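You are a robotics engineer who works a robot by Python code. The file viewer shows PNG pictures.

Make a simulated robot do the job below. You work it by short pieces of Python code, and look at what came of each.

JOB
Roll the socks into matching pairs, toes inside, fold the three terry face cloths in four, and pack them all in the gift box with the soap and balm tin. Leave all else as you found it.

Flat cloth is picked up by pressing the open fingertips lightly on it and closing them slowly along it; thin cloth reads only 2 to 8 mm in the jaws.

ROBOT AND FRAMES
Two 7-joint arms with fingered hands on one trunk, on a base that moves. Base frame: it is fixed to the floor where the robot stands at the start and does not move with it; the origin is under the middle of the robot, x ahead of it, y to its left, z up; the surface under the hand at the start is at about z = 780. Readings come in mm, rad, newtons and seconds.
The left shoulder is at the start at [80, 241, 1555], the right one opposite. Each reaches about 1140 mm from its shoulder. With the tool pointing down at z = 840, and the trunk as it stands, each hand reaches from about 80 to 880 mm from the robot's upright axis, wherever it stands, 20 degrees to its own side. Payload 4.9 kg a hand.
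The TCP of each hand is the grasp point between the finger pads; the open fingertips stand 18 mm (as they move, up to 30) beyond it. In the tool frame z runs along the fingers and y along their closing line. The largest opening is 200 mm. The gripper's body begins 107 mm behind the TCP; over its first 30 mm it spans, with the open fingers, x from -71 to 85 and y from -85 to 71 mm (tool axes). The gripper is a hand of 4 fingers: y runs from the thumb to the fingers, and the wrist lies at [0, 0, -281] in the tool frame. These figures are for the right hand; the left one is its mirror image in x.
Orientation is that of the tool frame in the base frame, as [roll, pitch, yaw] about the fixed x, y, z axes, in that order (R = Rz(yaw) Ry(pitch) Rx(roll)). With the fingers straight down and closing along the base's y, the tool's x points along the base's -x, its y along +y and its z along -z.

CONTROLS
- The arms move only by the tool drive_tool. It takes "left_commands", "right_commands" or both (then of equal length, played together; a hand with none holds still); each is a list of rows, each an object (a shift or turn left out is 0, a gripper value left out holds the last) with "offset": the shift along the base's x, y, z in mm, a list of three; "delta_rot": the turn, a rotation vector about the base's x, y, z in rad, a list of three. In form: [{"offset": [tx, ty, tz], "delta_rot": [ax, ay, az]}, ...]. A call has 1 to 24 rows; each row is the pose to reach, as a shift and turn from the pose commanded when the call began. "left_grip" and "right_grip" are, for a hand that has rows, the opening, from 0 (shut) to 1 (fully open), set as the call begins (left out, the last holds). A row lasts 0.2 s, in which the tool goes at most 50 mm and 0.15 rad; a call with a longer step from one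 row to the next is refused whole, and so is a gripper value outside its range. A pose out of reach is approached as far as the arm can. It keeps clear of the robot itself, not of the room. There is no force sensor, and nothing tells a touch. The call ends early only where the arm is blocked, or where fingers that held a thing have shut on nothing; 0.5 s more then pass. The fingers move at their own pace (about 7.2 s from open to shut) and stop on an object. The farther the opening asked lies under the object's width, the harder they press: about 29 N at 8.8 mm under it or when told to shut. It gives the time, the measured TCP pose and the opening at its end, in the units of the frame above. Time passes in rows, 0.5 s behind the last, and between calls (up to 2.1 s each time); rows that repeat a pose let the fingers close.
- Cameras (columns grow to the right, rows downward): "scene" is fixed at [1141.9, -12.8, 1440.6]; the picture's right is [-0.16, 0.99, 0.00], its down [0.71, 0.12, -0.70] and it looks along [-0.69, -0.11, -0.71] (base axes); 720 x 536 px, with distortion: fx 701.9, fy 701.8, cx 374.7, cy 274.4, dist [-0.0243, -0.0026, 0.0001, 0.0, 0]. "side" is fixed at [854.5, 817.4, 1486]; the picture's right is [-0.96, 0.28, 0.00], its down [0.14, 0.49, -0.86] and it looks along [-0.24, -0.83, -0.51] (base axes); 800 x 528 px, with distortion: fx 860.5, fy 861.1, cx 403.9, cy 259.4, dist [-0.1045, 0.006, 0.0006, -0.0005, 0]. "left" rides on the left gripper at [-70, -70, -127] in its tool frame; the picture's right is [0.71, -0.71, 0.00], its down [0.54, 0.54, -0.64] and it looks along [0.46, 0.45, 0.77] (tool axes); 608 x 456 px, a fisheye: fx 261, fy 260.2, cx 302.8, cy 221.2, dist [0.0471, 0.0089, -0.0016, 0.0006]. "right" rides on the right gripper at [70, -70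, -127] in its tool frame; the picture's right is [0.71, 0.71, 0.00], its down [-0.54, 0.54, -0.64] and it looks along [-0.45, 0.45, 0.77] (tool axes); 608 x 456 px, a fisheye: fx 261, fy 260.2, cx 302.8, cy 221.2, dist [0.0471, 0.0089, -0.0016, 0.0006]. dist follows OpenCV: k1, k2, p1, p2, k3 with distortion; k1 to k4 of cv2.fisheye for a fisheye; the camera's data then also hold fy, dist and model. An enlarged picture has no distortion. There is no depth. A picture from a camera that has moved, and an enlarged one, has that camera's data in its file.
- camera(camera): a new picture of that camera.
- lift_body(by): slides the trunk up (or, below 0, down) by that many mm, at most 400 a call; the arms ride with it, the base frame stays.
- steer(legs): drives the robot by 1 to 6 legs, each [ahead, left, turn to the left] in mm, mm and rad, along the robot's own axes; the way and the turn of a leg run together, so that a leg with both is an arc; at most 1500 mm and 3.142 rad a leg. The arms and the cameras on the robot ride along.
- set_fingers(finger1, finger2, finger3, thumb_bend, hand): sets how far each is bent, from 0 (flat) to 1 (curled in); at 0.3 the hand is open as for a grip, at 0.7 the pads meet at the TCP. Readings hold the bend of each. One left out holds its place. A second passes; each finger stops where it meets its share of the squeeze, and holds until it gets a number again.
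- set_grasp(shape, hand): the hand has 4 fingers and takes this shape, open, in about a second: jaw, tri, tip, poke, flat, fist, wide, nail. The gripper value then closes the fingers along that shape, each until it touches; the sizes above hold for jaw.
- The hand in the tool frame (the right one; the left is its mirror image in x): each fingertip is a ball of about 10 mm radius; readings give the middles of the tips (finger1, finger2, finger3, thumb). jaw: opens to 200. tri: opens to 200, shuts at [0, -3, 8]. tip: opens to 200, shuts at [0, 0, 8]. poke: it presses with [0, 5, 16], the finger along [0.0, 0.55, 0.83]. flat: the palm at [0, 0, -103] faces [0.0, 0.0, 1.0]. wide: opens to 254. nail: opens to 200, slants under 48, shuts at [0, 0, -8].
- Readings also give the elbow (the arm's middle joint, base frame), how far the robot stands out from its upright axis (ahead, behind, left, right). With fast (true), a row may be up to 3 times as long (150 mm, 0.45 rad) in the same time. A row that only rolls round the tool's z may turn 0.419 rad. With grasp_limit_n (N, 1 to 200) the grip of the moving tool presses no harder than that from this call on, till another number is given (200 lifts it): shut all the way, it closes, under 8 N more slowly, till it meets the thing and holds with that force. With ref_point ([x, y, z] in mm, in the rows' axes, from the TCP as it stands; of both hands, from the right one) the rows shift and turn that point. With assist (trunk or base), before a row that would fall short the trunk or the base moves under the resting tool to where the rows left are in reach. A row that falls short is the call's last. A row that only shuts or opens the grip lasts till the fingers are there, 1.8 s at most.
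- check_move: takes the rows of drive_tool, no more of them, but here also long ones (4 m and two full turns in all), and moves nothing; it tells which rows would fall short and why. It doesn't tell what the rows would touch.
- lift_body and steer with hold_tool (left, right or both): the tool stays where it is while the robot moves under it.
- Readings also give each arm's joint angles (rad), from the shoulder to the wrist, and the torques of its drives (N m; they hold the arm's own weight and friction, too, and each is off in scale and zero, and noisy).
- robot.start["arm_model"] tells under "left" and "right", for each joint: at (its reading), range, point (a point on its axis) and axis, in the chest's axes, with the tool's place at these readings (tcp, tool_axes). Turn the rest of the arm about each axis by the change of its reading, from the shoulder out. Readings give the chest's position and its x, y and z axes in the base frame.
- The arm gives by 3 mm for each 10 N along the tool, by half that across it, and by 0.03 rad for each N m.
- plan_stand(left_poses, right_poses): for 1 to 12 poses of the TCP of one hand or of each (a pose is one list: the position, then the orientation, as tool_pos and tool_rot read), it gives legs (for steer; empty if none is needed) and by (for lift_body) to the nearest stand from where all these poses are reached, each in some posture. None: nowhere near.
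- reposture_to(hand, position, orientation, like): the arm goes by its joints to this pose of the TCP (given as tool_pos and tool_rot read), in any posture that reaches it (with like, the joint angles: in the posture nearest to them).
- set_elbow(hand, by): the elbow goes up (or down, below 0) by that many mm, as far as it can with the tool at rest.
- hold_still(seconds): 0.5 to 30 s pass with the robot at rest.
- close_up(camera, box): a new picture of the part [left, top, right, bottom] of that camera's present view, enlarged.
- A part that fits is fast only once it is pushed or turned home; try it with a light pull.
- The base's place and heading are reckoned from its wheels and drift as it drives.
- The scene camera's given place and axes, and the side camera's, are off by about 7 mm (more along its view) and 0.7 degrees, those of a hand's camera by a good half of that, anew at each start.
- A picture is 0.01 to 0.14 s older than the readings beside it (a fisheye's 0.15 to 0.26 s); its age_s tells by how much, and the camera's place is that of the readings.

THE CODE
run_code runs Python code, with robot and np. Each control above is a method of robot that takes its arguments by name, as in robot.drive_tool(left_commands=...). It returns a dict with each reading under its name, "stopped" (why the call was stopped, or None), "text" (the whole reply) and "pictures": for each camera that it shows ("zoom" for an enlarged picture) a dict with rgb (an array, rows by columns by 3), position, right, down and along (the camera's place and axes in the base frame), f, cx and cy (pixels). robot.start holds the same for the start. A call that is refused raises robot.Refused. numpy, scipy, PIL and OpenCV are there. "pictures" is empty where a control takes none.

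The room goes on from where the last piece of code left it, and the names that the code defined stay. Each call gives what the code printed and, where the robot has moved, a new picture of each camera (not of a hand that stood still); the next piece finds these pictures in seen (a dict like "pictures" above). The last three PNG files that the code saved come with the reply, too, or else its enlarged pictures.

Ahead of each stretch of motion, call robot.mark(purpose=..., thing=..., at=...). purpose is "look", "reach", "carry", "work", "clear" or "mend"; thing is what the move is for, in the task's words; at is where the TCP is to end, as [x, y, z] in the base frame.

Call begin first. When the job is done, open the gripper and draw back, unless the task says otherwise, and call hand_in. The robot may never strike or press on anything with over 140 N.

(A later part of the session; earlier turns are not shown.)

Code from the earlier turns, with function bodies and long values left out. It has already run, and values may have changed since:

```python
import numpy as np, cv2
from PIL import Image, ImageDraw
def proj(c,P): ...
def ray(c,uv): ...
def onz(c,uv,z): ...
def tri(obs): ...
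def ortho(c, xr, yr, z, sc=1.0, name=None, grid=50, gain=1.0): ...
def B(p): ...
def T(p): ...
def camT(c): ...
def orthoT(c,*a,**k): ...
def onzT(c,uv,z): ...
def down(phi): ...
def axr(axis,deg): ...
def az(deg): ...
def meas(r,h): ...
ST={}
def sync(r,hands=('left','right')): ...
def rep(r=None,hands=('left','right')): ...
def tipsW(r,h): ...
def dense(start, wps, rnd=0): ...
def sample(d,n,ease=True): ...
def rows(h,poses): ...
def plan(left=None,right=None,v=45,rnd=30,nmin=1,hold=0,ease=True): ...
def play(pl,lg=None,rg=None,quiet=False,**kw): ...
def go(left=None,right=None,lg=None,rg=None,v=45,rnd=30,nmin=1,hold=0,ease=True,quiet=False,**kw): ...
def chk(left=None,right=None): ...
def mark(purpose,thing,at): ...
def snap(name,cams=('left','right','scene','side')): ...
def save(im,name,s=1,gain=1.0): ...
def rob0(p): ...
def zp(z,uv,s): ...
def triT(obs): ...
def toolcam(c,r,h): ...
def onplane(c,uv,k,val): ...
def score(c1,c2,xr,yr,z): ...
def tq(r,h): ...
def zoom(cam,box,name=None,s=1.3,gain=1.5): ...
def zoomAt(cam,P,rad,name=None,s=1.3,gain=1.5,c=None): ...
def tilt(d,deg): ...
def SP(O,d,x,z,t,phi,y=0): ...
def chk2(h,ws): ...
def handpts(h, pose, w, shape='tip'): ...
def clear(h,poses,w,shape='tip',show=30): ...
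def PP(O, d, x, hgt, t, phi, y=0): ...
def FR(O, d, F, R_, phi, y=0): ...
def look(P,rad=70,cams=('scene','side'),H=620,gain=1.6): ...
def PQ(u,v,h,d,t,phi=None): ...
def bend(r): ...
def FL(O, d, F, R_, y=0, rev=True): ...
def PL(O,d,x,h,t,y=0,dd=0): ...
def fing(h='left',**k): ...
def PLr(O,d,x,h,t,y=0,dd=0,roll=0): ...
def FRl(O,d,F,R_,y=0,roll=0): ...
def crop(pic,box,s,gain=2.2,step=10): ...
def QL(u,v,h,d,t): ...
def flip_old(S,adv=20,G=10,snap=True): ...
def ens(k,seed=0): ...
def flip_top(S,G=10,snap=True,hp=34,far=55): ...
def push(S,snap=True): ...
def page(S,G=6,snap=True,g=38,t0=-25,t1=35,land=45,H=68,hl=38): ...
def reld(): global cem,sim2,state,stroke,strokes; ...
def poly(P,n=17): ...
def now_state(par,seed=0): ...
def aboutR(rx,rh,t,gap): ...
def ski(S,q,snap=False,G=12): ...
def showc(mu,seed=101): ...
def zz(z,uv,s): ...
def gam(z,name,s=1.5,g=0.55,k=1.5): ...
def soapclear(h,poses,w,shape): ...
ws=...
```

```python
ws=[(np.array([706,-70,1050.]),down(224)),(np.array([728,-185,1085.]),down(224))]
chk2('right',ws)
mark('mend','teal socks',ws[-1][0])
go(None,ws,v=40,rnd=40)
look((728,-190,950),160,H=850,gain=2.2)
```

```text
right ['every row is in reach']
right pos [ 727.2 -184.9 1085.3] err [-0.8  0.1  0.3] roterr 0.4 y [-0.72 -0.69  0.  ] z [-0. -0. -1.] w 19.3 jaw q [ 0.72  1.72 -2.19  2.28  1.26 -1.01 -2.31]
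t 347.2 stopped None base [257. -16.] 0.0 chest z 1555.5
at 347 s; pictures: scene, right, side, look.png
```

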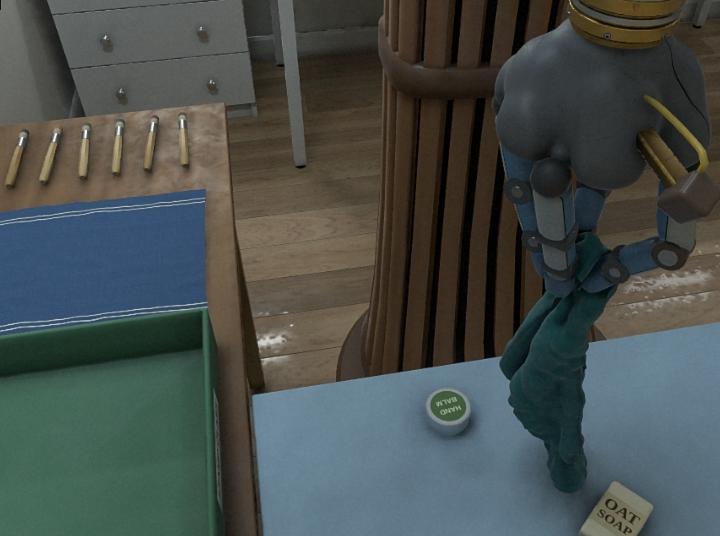

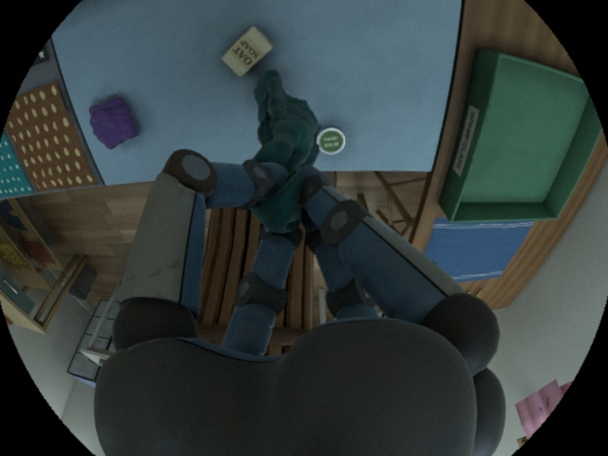

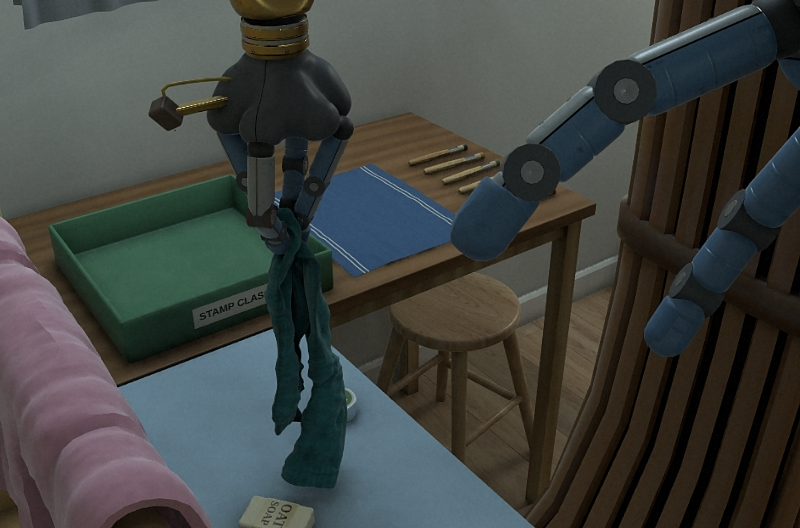

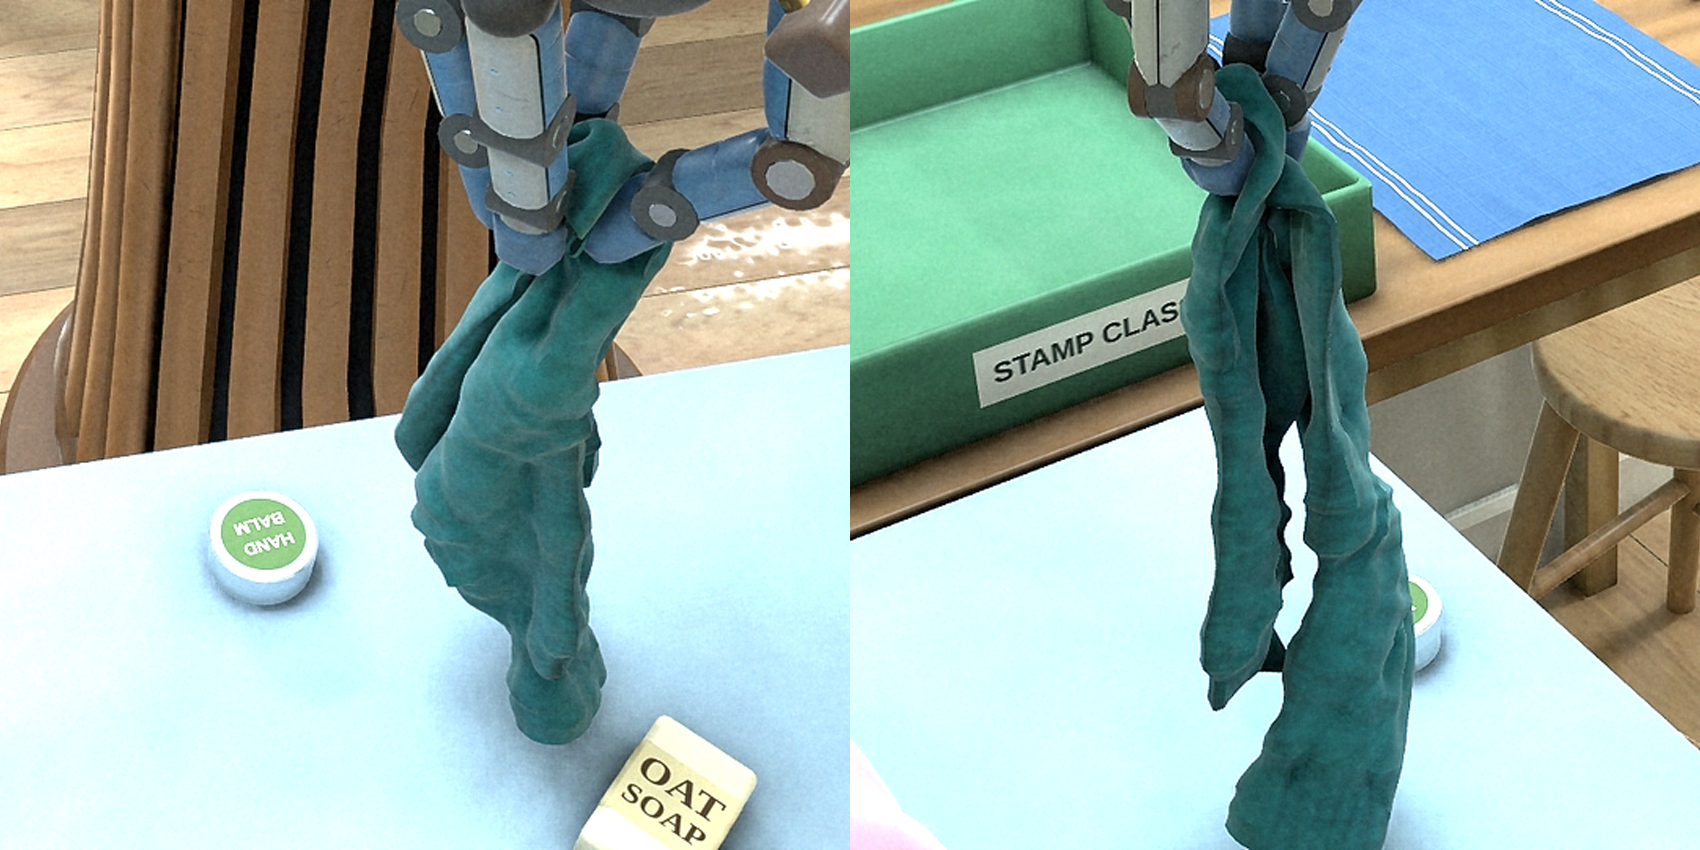

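```python
Ph=snap('t2',('scene','side','right'))
print(triT([(Ph['scene'],(568,488)),(Ph['side'],(308,487))]),triT([(Ph['scene'],(568,460)),(Ph['side'],(279,433))]))
ws=[(np.array([712,-222,1052.]),down(226)),(np.array([710,-130,975.]),down(232)),(np.array([706,-10,865.]),down(240)),(np.array([705,50,816.]),down(244))]
print(soapclear('right',ws,20,'jaw')); clear('right',ws+[(np.array([705,50,810.]),down(244))],[20,20,20,20,60],'jaw'); chk2('right',ws)
```

```text
(array([ 764.8, -138.4,  782. ]), array([5.5, 5.5])) (array([ 779.2, -158.7,  859.1]), array([0.4, 0.4]))
84.2
clear {'purple': (7.8, 4, 3), 'table': (11.5, 4, 0)}
right ['every row is in reach']
at 349 s; pictures: scene, side
```

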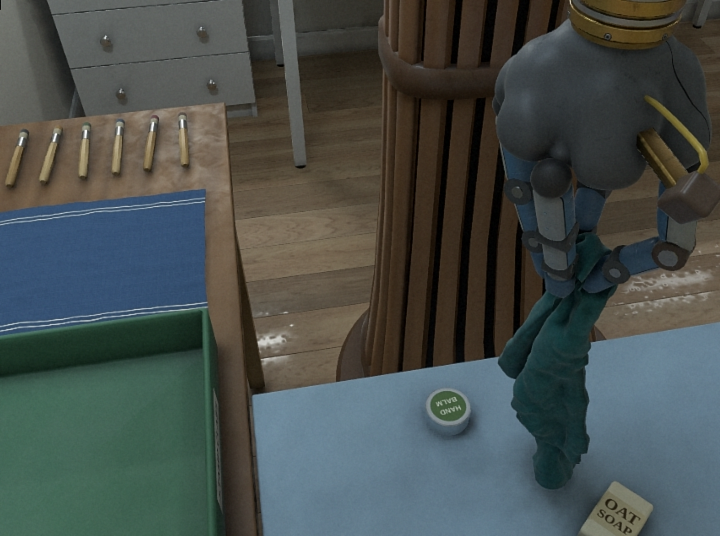

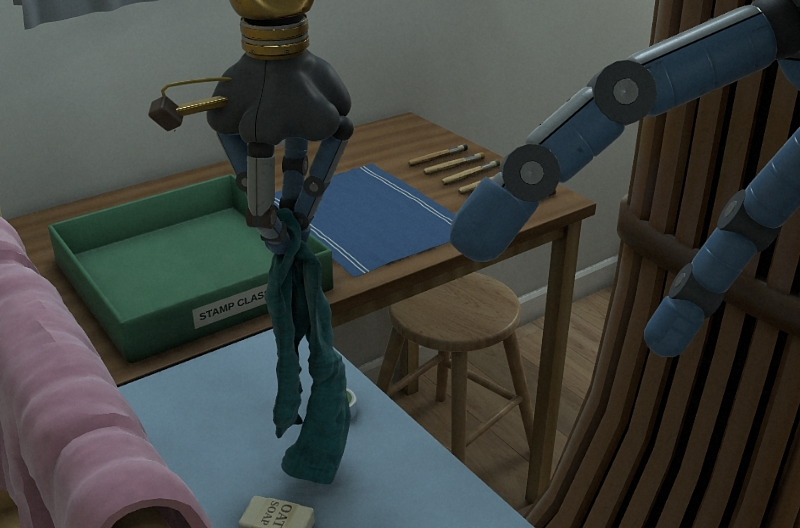

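```python
ws=[(np.array([716,-226,1078.]),down(226)),(np.array([715,-222,1050.]),down(227)),(np.array([712,-130,972.]),down(232)),(np.array([706,-10,862.]),down(238)),(np.array([704,44,816.]),down(240))]
mark('mend','teal socks',ws[-1][0])
go(None,ws,v=28,rnd=22)
zoom('scene',(470,340,720,536),'a.png',s=1.3,gain=2.2)
Ph=snap('t3',('scene','side','right'))
orthoT(Ph['scene'],(620,860),(-270,60),778,3.2,'b.png',grid=20,gain=2.0);
```

```text
right pos [702.7  43.8 816. ] err [-1.3 -0.2 -0. ] roterr 0.3 y [-0.5  -0.86  0.  ] z [-0. -0. -1.] w 19.3 jaw q [ 0.15  1.16 -2.26  1.61  1.02 -0.96 -2.4 ]
t 353.4 stopped None base [257. -16.] 0.0 chest z 1555.5
at 353 s; pictures: scene, right, side, a.png, b.png
```

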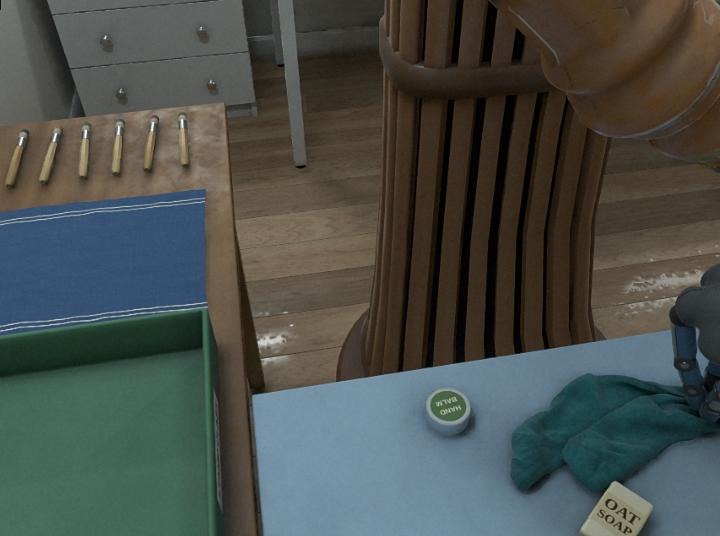

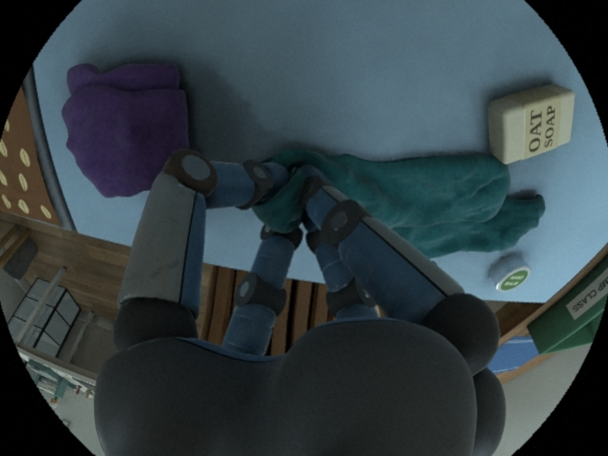

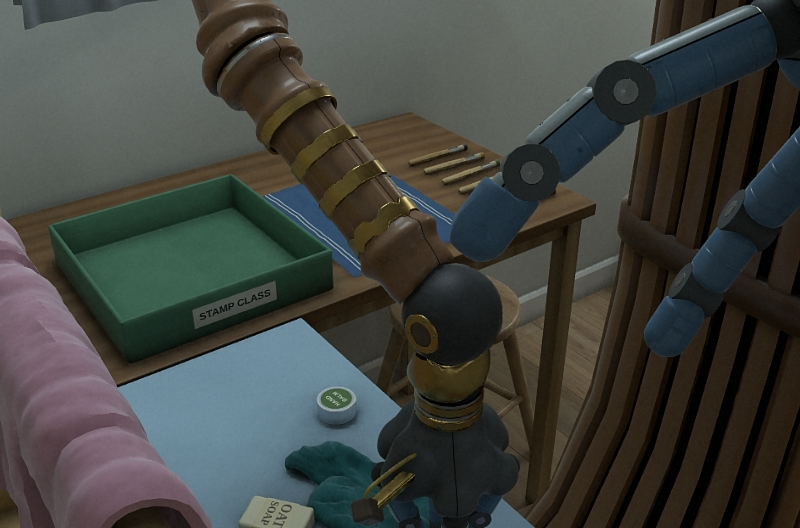

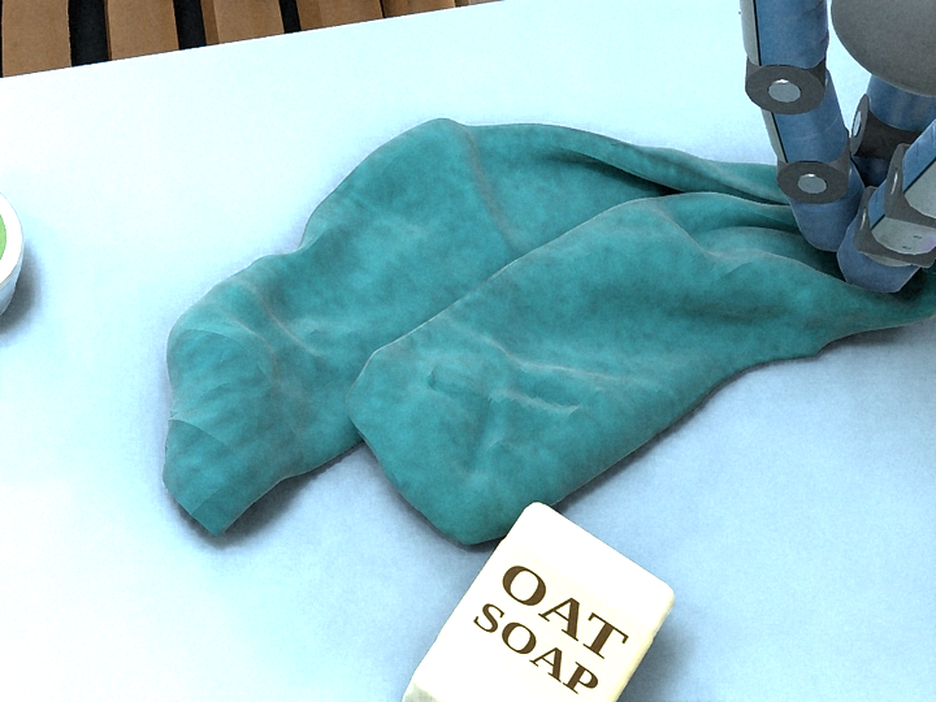

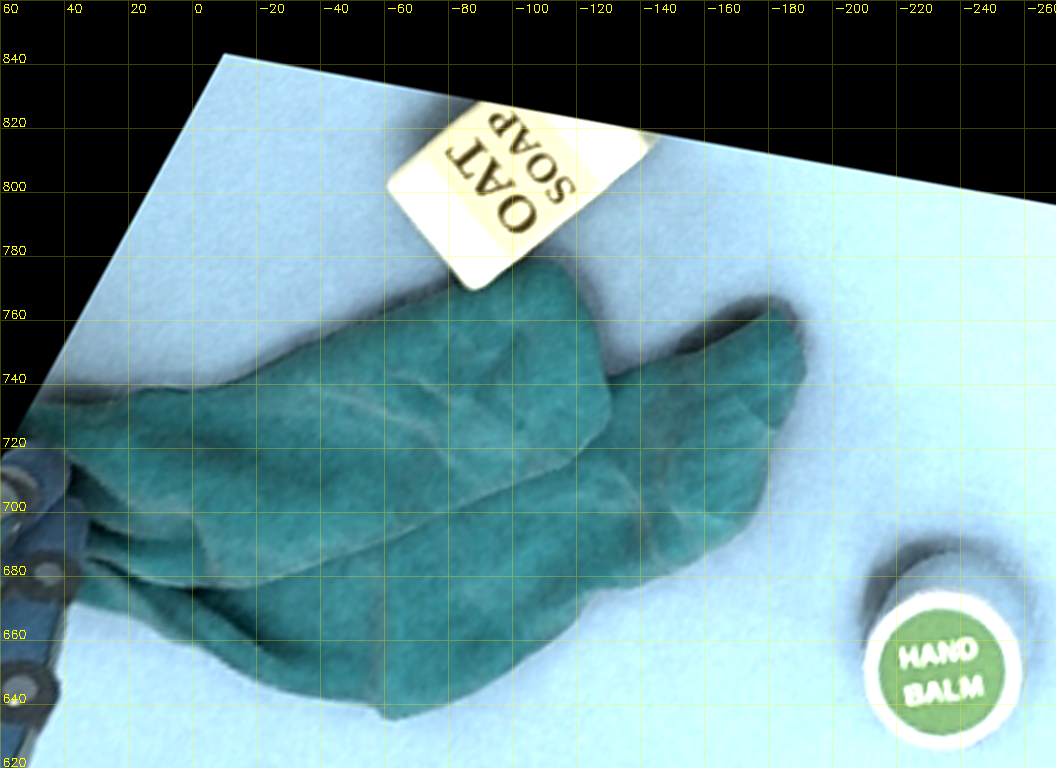

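```python
a=(np.array([704,47,811.]),down(240))
top=(np.array([712,35,900.]),down(190))
mark('mend','teal socks',top[0])
play({'right':[a]*6},rg=56/200,quiet=True)
go(None,[(a[0]+[0,2,45],a[1]),top],v=35,rnd=20)
Ph=snap('t4',('scene','right'))
orthoT(Ph['right'],(620,820),(-220,140),788,3.2,'b.png',grid=20,gain=2.0)
zoom('scene',(560,340,720,500),'a.png',s=1.1,gain=2.2);
```

```text
right pos [710.6  34.9 900.3] err [-1.4 -0.1  0.3] roterr 0.3 y [-0.98 -0.17  0.01] z [-0.01 -0.   -1.  ] w 55.9 jaw q [ 0.31  1.14 -2.1   1.79  1.   -1.2  -1.61]
t 357.3 stopped None base [257. -16.] 0.0 chest z 1555.3
at 357 s; pictures: scene, right, side, b.png, a.png
```

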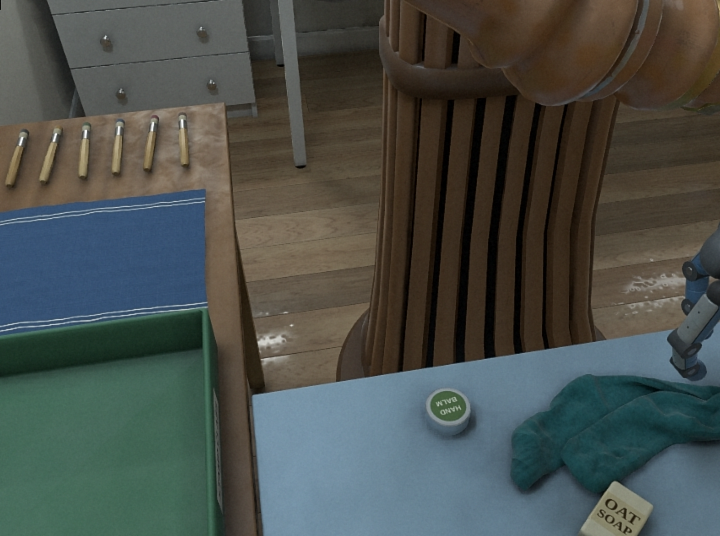

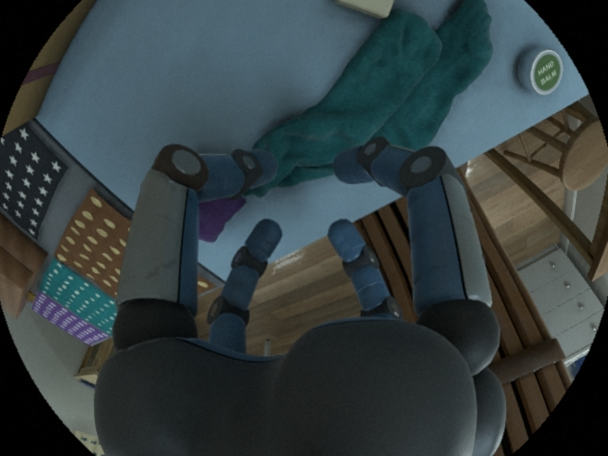

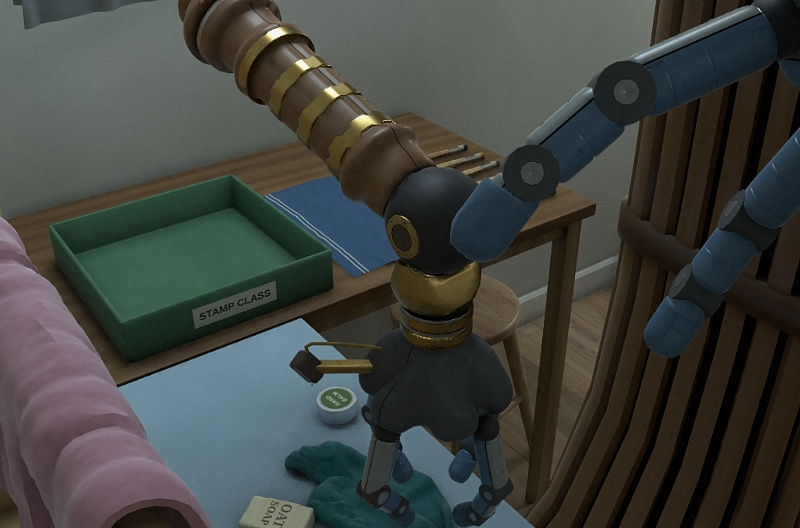

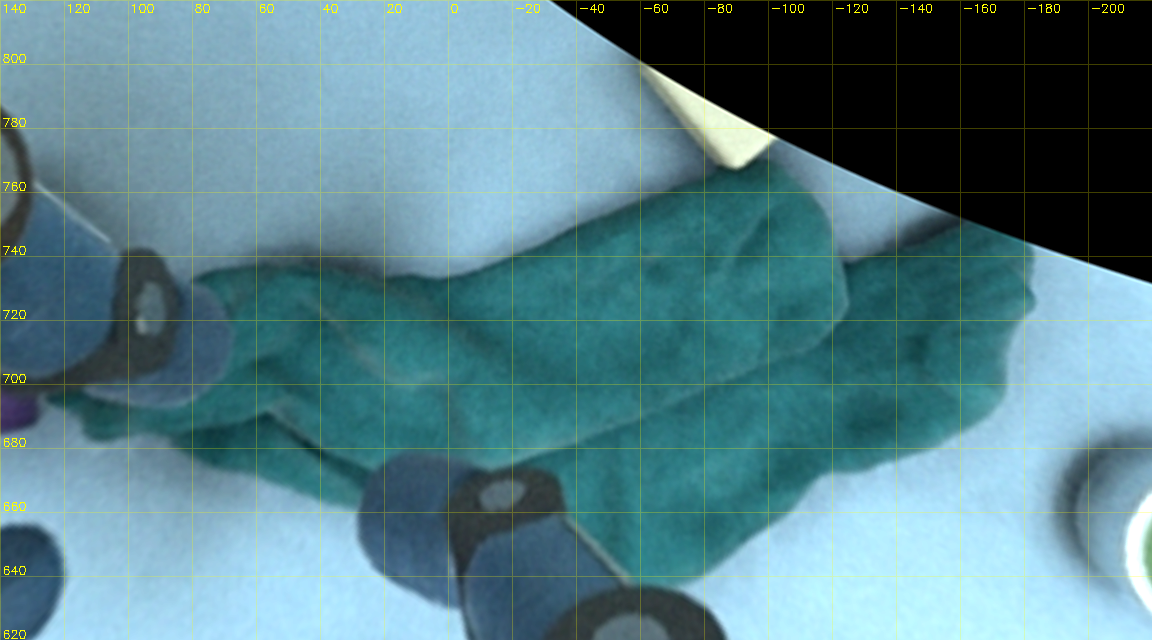

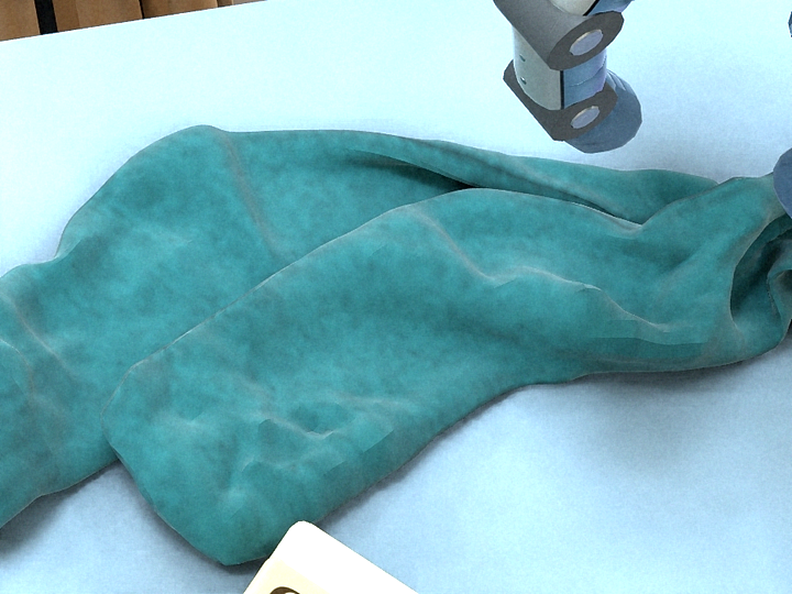

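```python
def FRr(O,d,F,R_,y=0):
    # right hand, thumb in front (toward azimuth d)
    F=np.array(F,float); R_=np.array(R_,float); c=(F+R_)/2; e=F-R_
    return PL(O,d,c[0],c[1],np.degrees(np.arctan2(-e[1],e[0])),y), np.linalg.norm(e)-20
def QR(u,v,h,d,t): return PL((u,v),d,0,h,t)
Ot=np.array([750,-116.]); dt_=286
p0,w0=FRr(Ot,dt_,(15,10.8),(-50,17)); p1,_=FRr(Ot,dt_,(-28,12),(-49,17))
upR=(p0[0]+[0,0,70],p0[1]); print(w0,p0[0])
print(soapclear('right',[upR,p0,p1],[w0,w0,0],'tip')); clear('right',[upR,p0,p1],[w0,w0,0]); chk2('right',[upR,p0])
mark('mend','teal socks',upR[0])
r=robot.set_grasp(shape='tip',hand='right'); ST['r']=r
go(None,[(np.array([735,-50,905.]),down(130)),upR],rg=w0/200,nmin=22,rnd=30)
Ph=snap('t5',('scene','right'))
orthoT(Ph['right'],(620,820),(-220,140),788,3.2,'b.png',grid=20,gain=2.0)
zoomAt('right',(742,-110,790),70,'a.png',s=1.2,gain=2.3);
```

```text
45.2950227812197 [745.38572843 -99.90812269 801.86385357]
9.3
clear {'table': (0.3, 1, 3)}
right ['every row is in reach']
right pos [ 743.6 -100.6  871.7] err [-1.8 -0.7 -0.2] roterr 0.2 y [-0.27  0.96  0.1 ] z [-0.03  0.09 -1.  ] w 45.5 tip q [ 0.85  0.92 -2.07  1.83  0.85 -1.27 -0.62]
t 363.0 stopped None base [256. -16.] 0.0 chest z 1555.8
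at 363 s; pictures: scene, right, side, b.png, a.png
```

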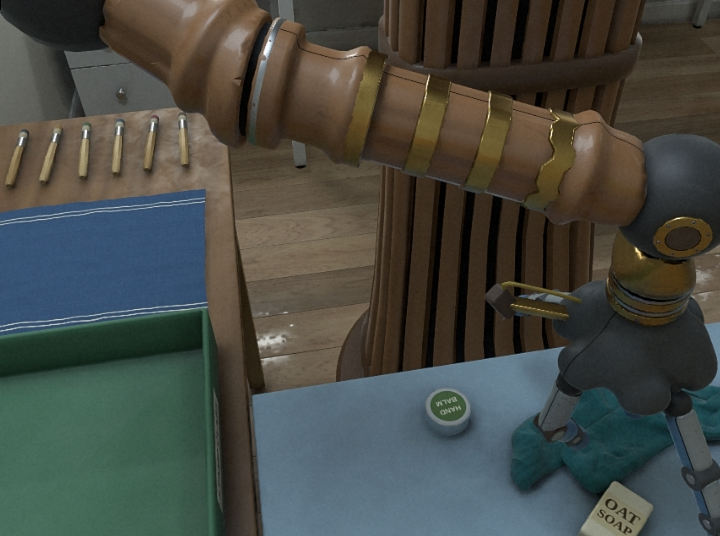

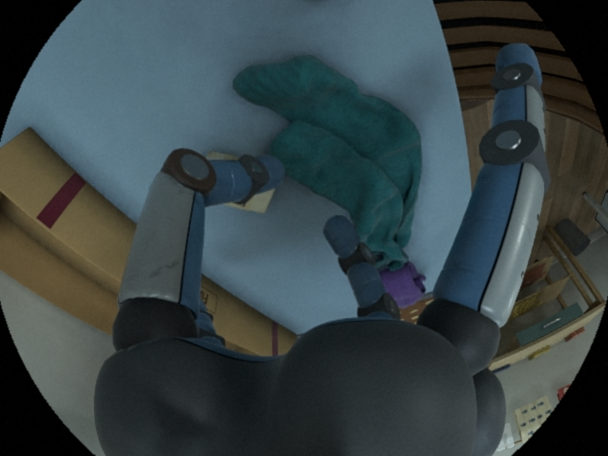

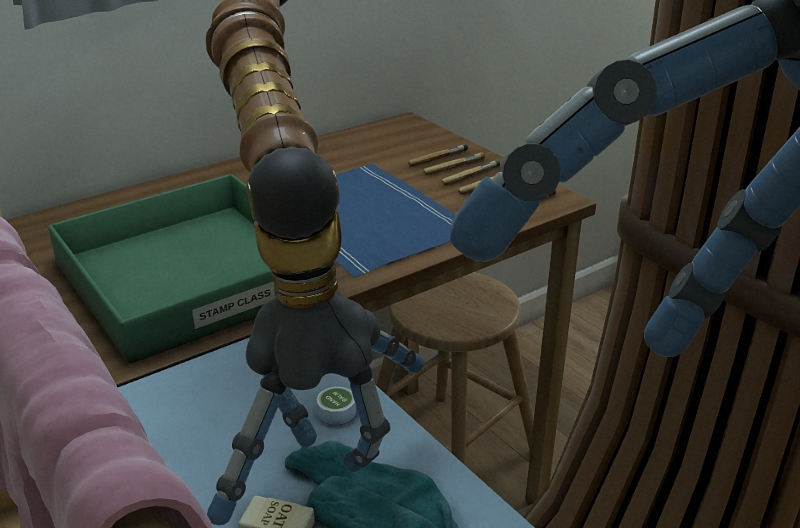

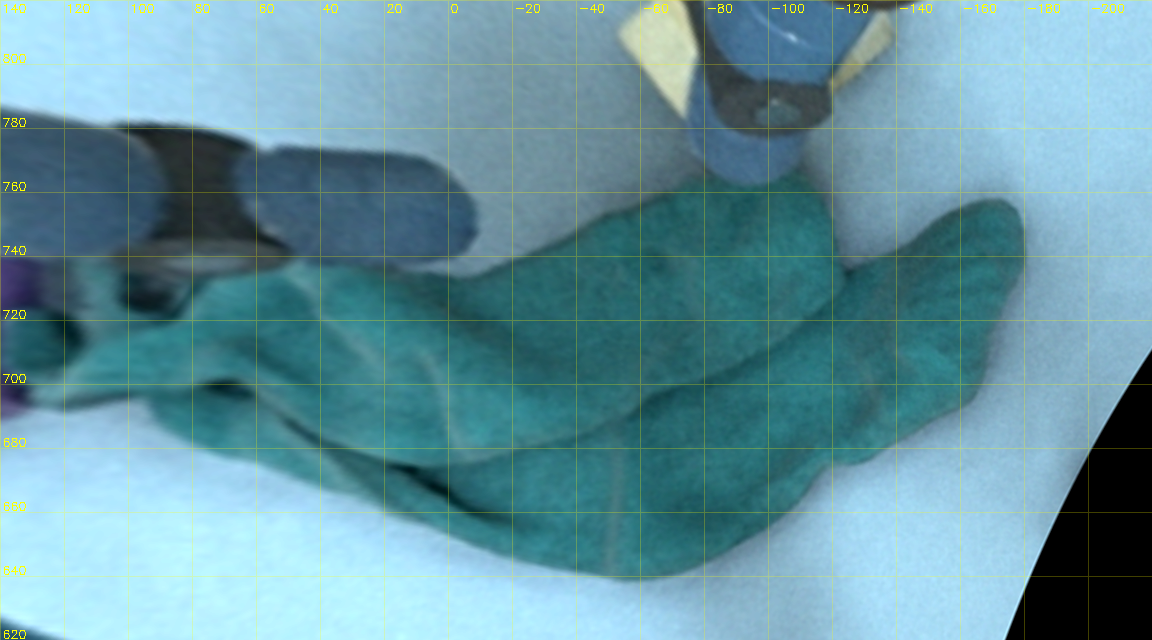

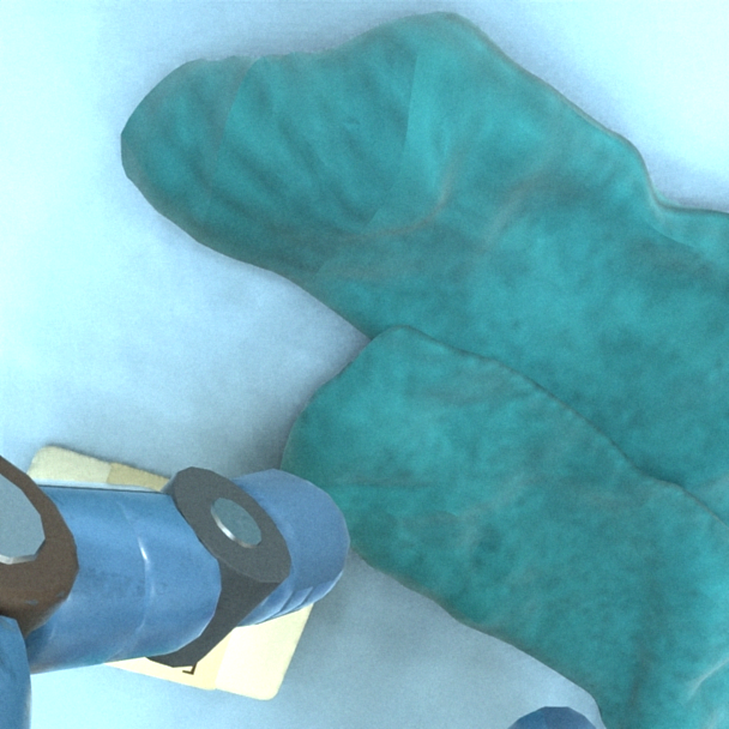

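```python
p0,w0=FRr(Ot,dt_,(15,10.3),(-50,17),y=2); pm,_=FRr(Ot,dt_,(-10,10.3),(-49,17),y=2); p1,_=FRr(Ot,dt_,(-28,13),(-49,18),y=1)
mark('mend','teal socks',p1[0])
go(None,[p0],v=30,quiet=True)
print(tipsW(ST['r'],'right'))
go(None,[pm,p1],rg=0,nmin=8,hold=2,rnd=0,ease=False,grasp_limit_n=10)
print(tipsW(ST['r'],'right'))
zoomAt('right',(742,-85,795),60,'a.png',s=1.2,gain=2.3)
zoomAt('scene',(742,-85,790),70,'b.png',s=1.0,gain=2.3);
```

```text
[[ 605.4 -141.4  816.3]
 [ 736.9  -67.8  797.6]
 [ 886.2  -62.   814.8]
 [ 754.2 -129.1  792.1]]
right pos [739.4 -80.  804.3] err [-1.5  0.5  1. ] roterr 0.2 y [-0.27  0.94  0.23] z [-0.07  0.22 -0.97] w 0.0 tip q [ 0.87  0.83 -2.1   1.65  0.92 -1.07 -0.79]
t 366.6 stopped None base [257. -16.] 0.0 chest z 1555.8
[[ 608.4 -117.7  810.3]
 [ 735.8  -68.1  794.9]
 [ 870.7  -43.6  808.9]
 [ 740.9  -86.   791.3]]
at 367 s; pictures: scene, right, side, a.png, b.png
```

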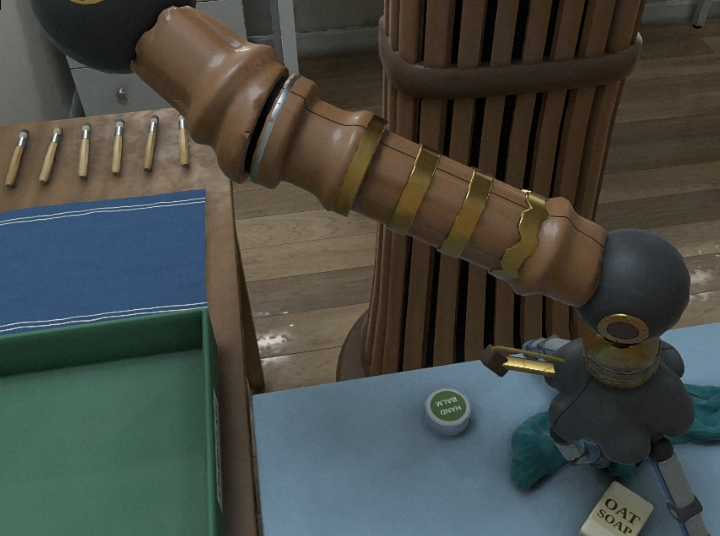

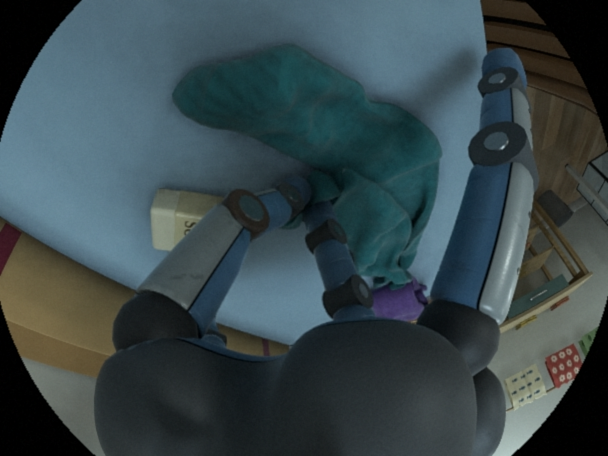

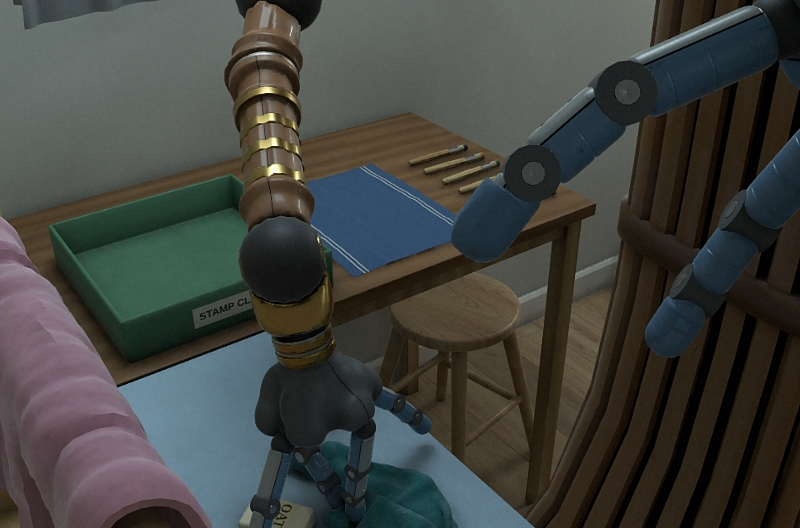

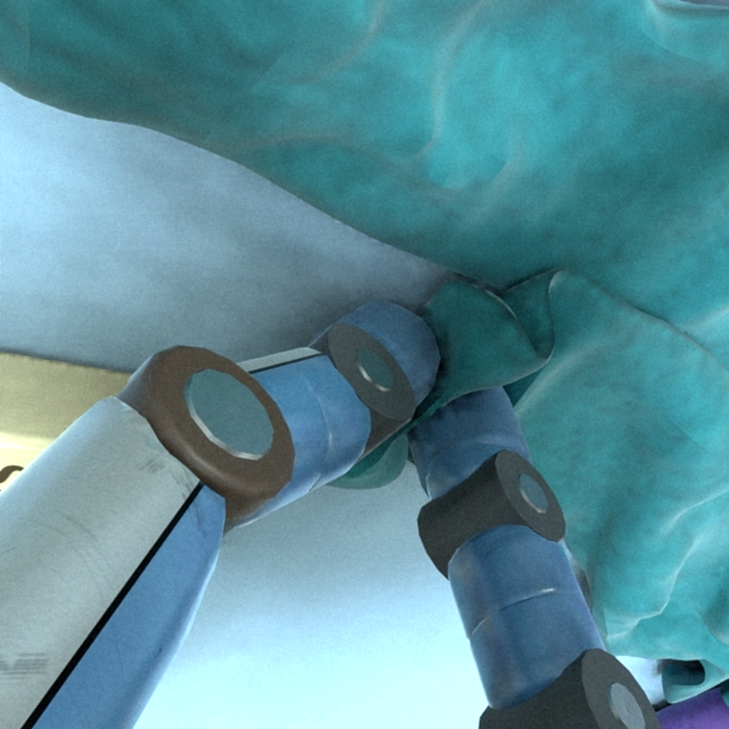

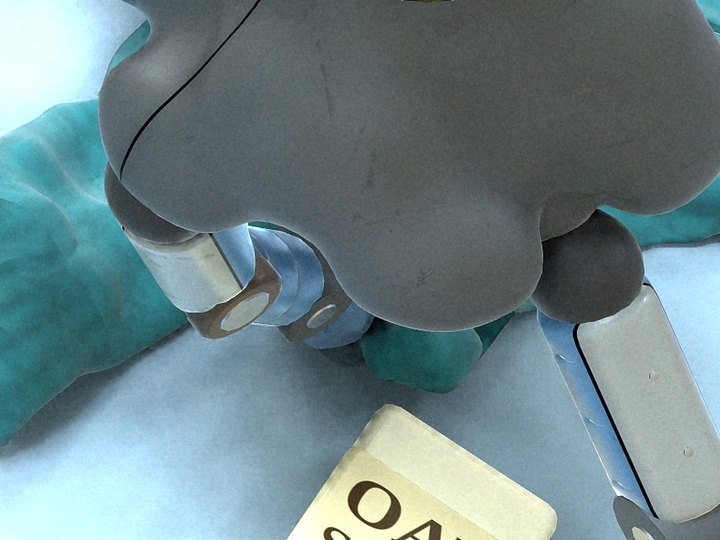

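```python
ws=[QR(738,-70,60,286,8),QR(728,-20,200,280,0),QR(720,-15,305,276,0),QR(708,-205,310,272,0)]
chk2('right',ws)
mark('mend','teal socks',ws[-1][0])
go(None,ws,v=34,rnd=45)
Ph=snap('t6',('scene','side','right'))
look((715,-170,930),190,H=850,gain=2.2)
orthoT(Ph['right'],(620,820),(-240,140),786,3.0,'b.png',grid=20,gain=2.0);
```

```text
right ['every row is in reach']
right pos [ 706.7 -205.5 1098.3] err [-1.3 -0.5  0.3] roterr 0.1 y [-0.03  1.   -0.  ] z [ 0. -0. -1.] w 0.0 tip q [ 1.08  1.14 -1.87  2.35  1.06 -1.67 -0.3 ]
t 370.3 stopped None base [256. -16.] 0.0 chest z 1554.7
at 370 s; pictures: scene, right, side, look.png, b.png
```

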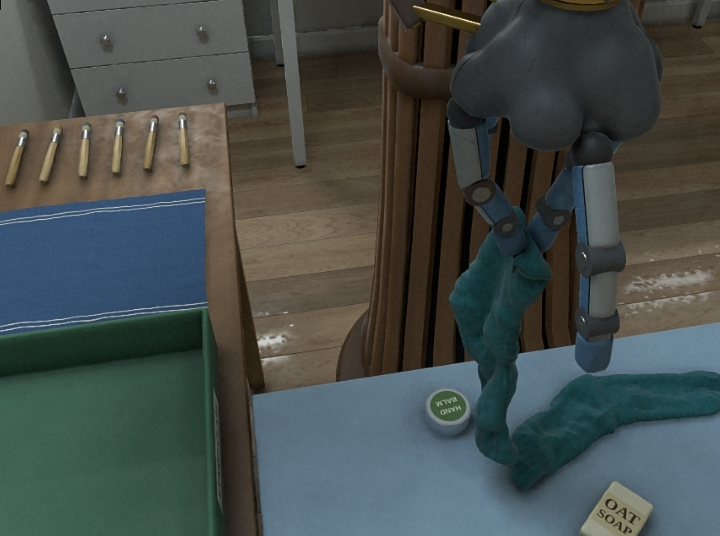

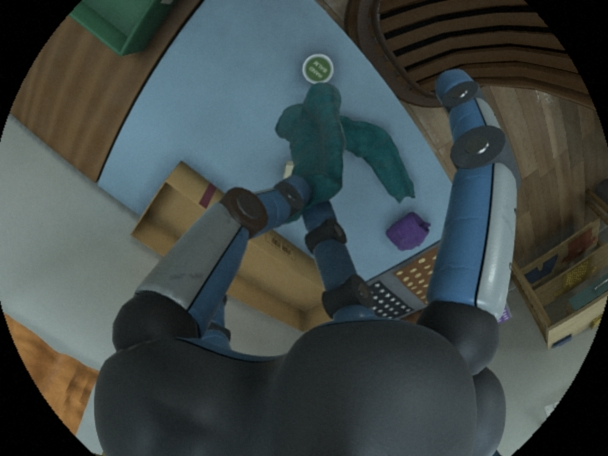

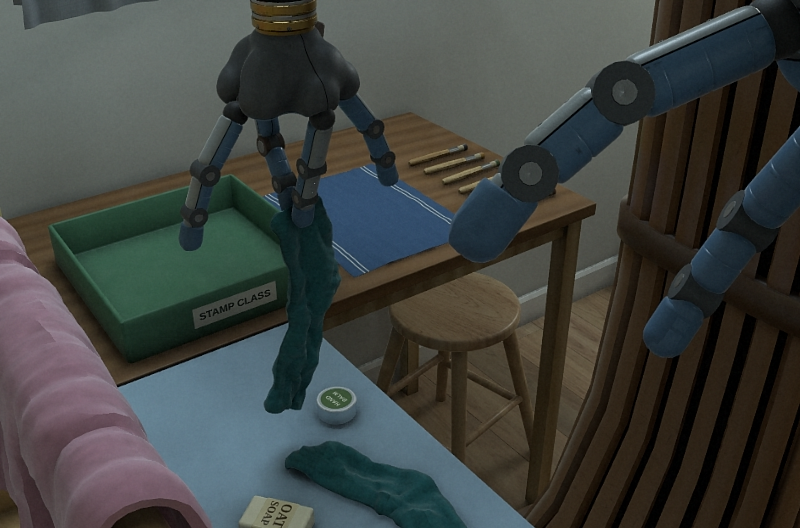

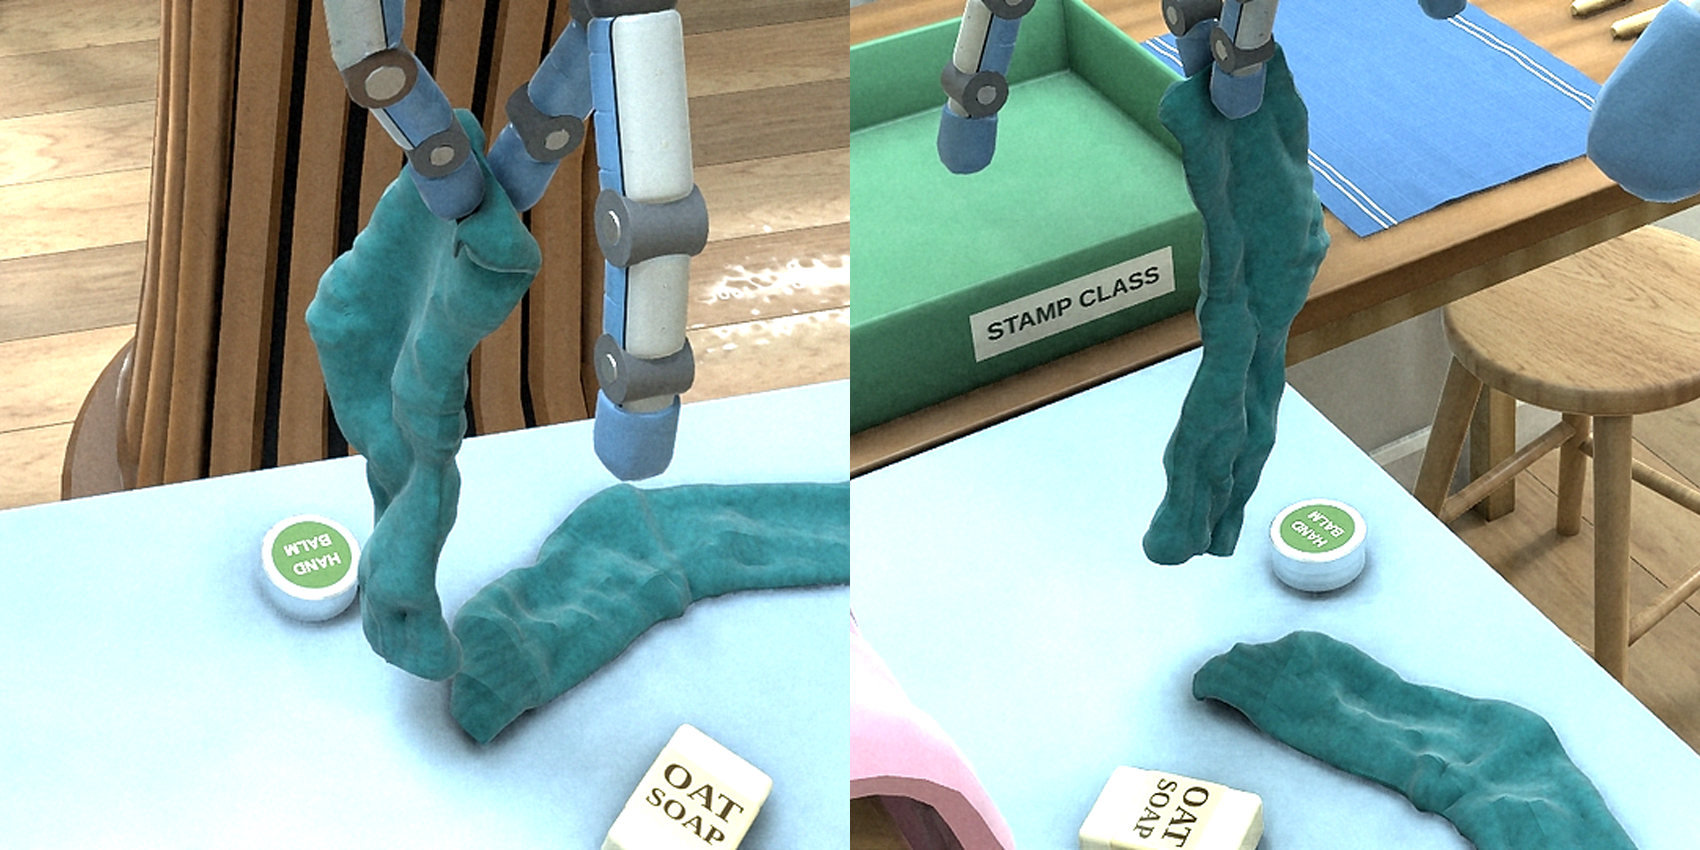

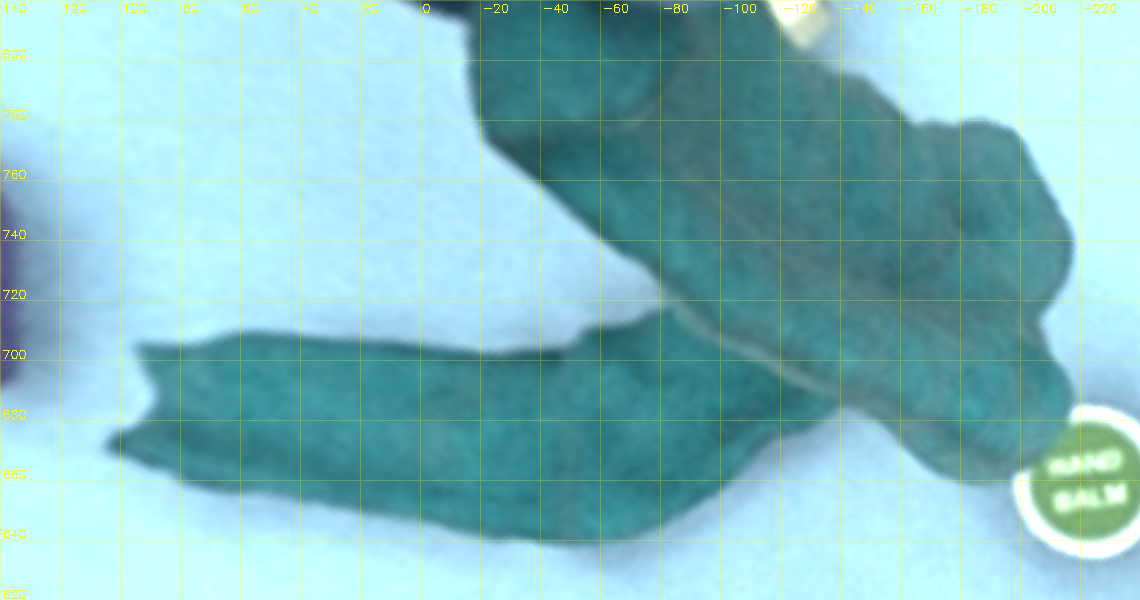

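```python
Ph=snap('t7',('scene','side','right'))
Image.fromarray(crop(Ph['scene'],(430,190,570,500),3,2.2,20)).save('a.png')
Image.fromarray(crop(Ph['side'],(245,180,365,440),3.5,2.2,20)).save('b.png')
```

```text
at 372 s; pictures: a.png, b.png
```

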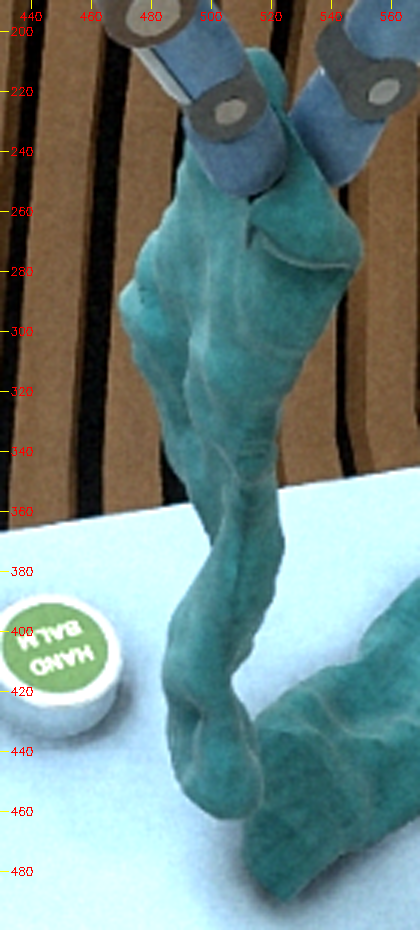

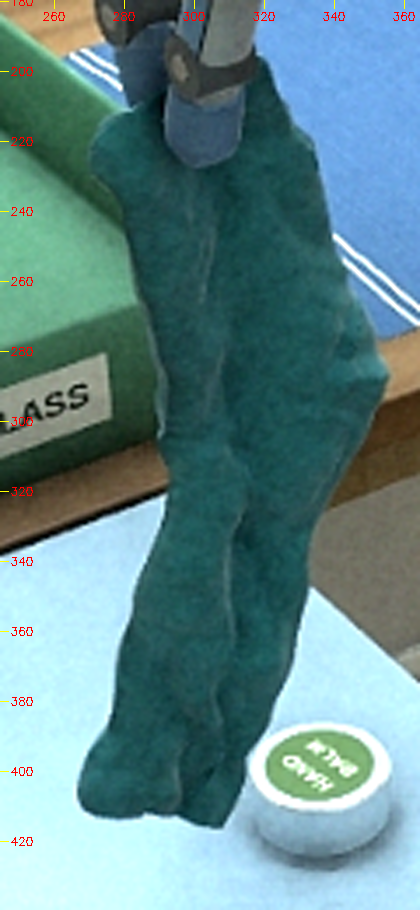

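```python
for n,a,b in [('pinch f2',(538,240),(302,216)),('heel',(470,291),(355,288)),('cuff+u',(505,462),(275,412)),('seam+u',(514,348),(291,305))]:
    print(n,triT([(Ph['scene'],a),(Ph['side'],b)]))
print(tipsW(ST['r'],'right'))
```

```text
pinch f2 (array([ 710.1, -202.7, 1081.1]), array([1.2, 1.2]))
heel (array([ 638.1, -223.6,  955.4]), array([3.2, 3.2]))
cuff+u (array([ 759. , -210.9,  840.5]), array([2.3, 2.3]))
seam+u (array([ 726.8, -211.3,  974.1]), array([2., 2.]))
[[ 591.6 -209.8 1092.9]
 [ 706.2 -195.6 1086.3]
 [ 823.4 -201.1 1093. ]
 [ 706.9 -214.5 1087.1]]
at 372 s; pictures: none, as the robot has not moved
```

```python
ws=[QR(707,-207,288,272,0),QR(705,-190,252,272,0),QR(694,-80,140,270,0),QR(684,42,42,266,0),QR(683,66,24,265,0)]
clear('right',ws+[QR(683,66,22,265,0)],[0,0,0,0,0,30]); print(soapclear('right',ws,0,'tip'))
mark('mend','teal socks',ws[-1][0])
go(None,ws,v=26,rnd=20)
Ph=snap('t8',('scene','right'))
zoom('scene',(480,350,720,520),'a.png',s=1.3,gain=2.2)
orthoT(Ph['scene'],(620,800),(-240,60),782,3.5,'b.png',grid=20,gain=2.0);
```

```text
clear {'purple': (-1.7, 5, 1), 'table': (11.5, 5, 1)}
87.6
right pos [682.1  65.8 812.1] err [-0.9 -0.2  0.1] roterr 0.3 y [0.08 1.   0.  ] z [ 0.  0. -1.] w 0.0 tip q [ 0.43  0.64 -1.87  1.6   0.61 -1.42 -0.09]
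t 376.8 stopped None base [256. -16.] 0.0 chest z 1555.1
at 377 s; pictures: scene, right, side, a.png, b.png
```

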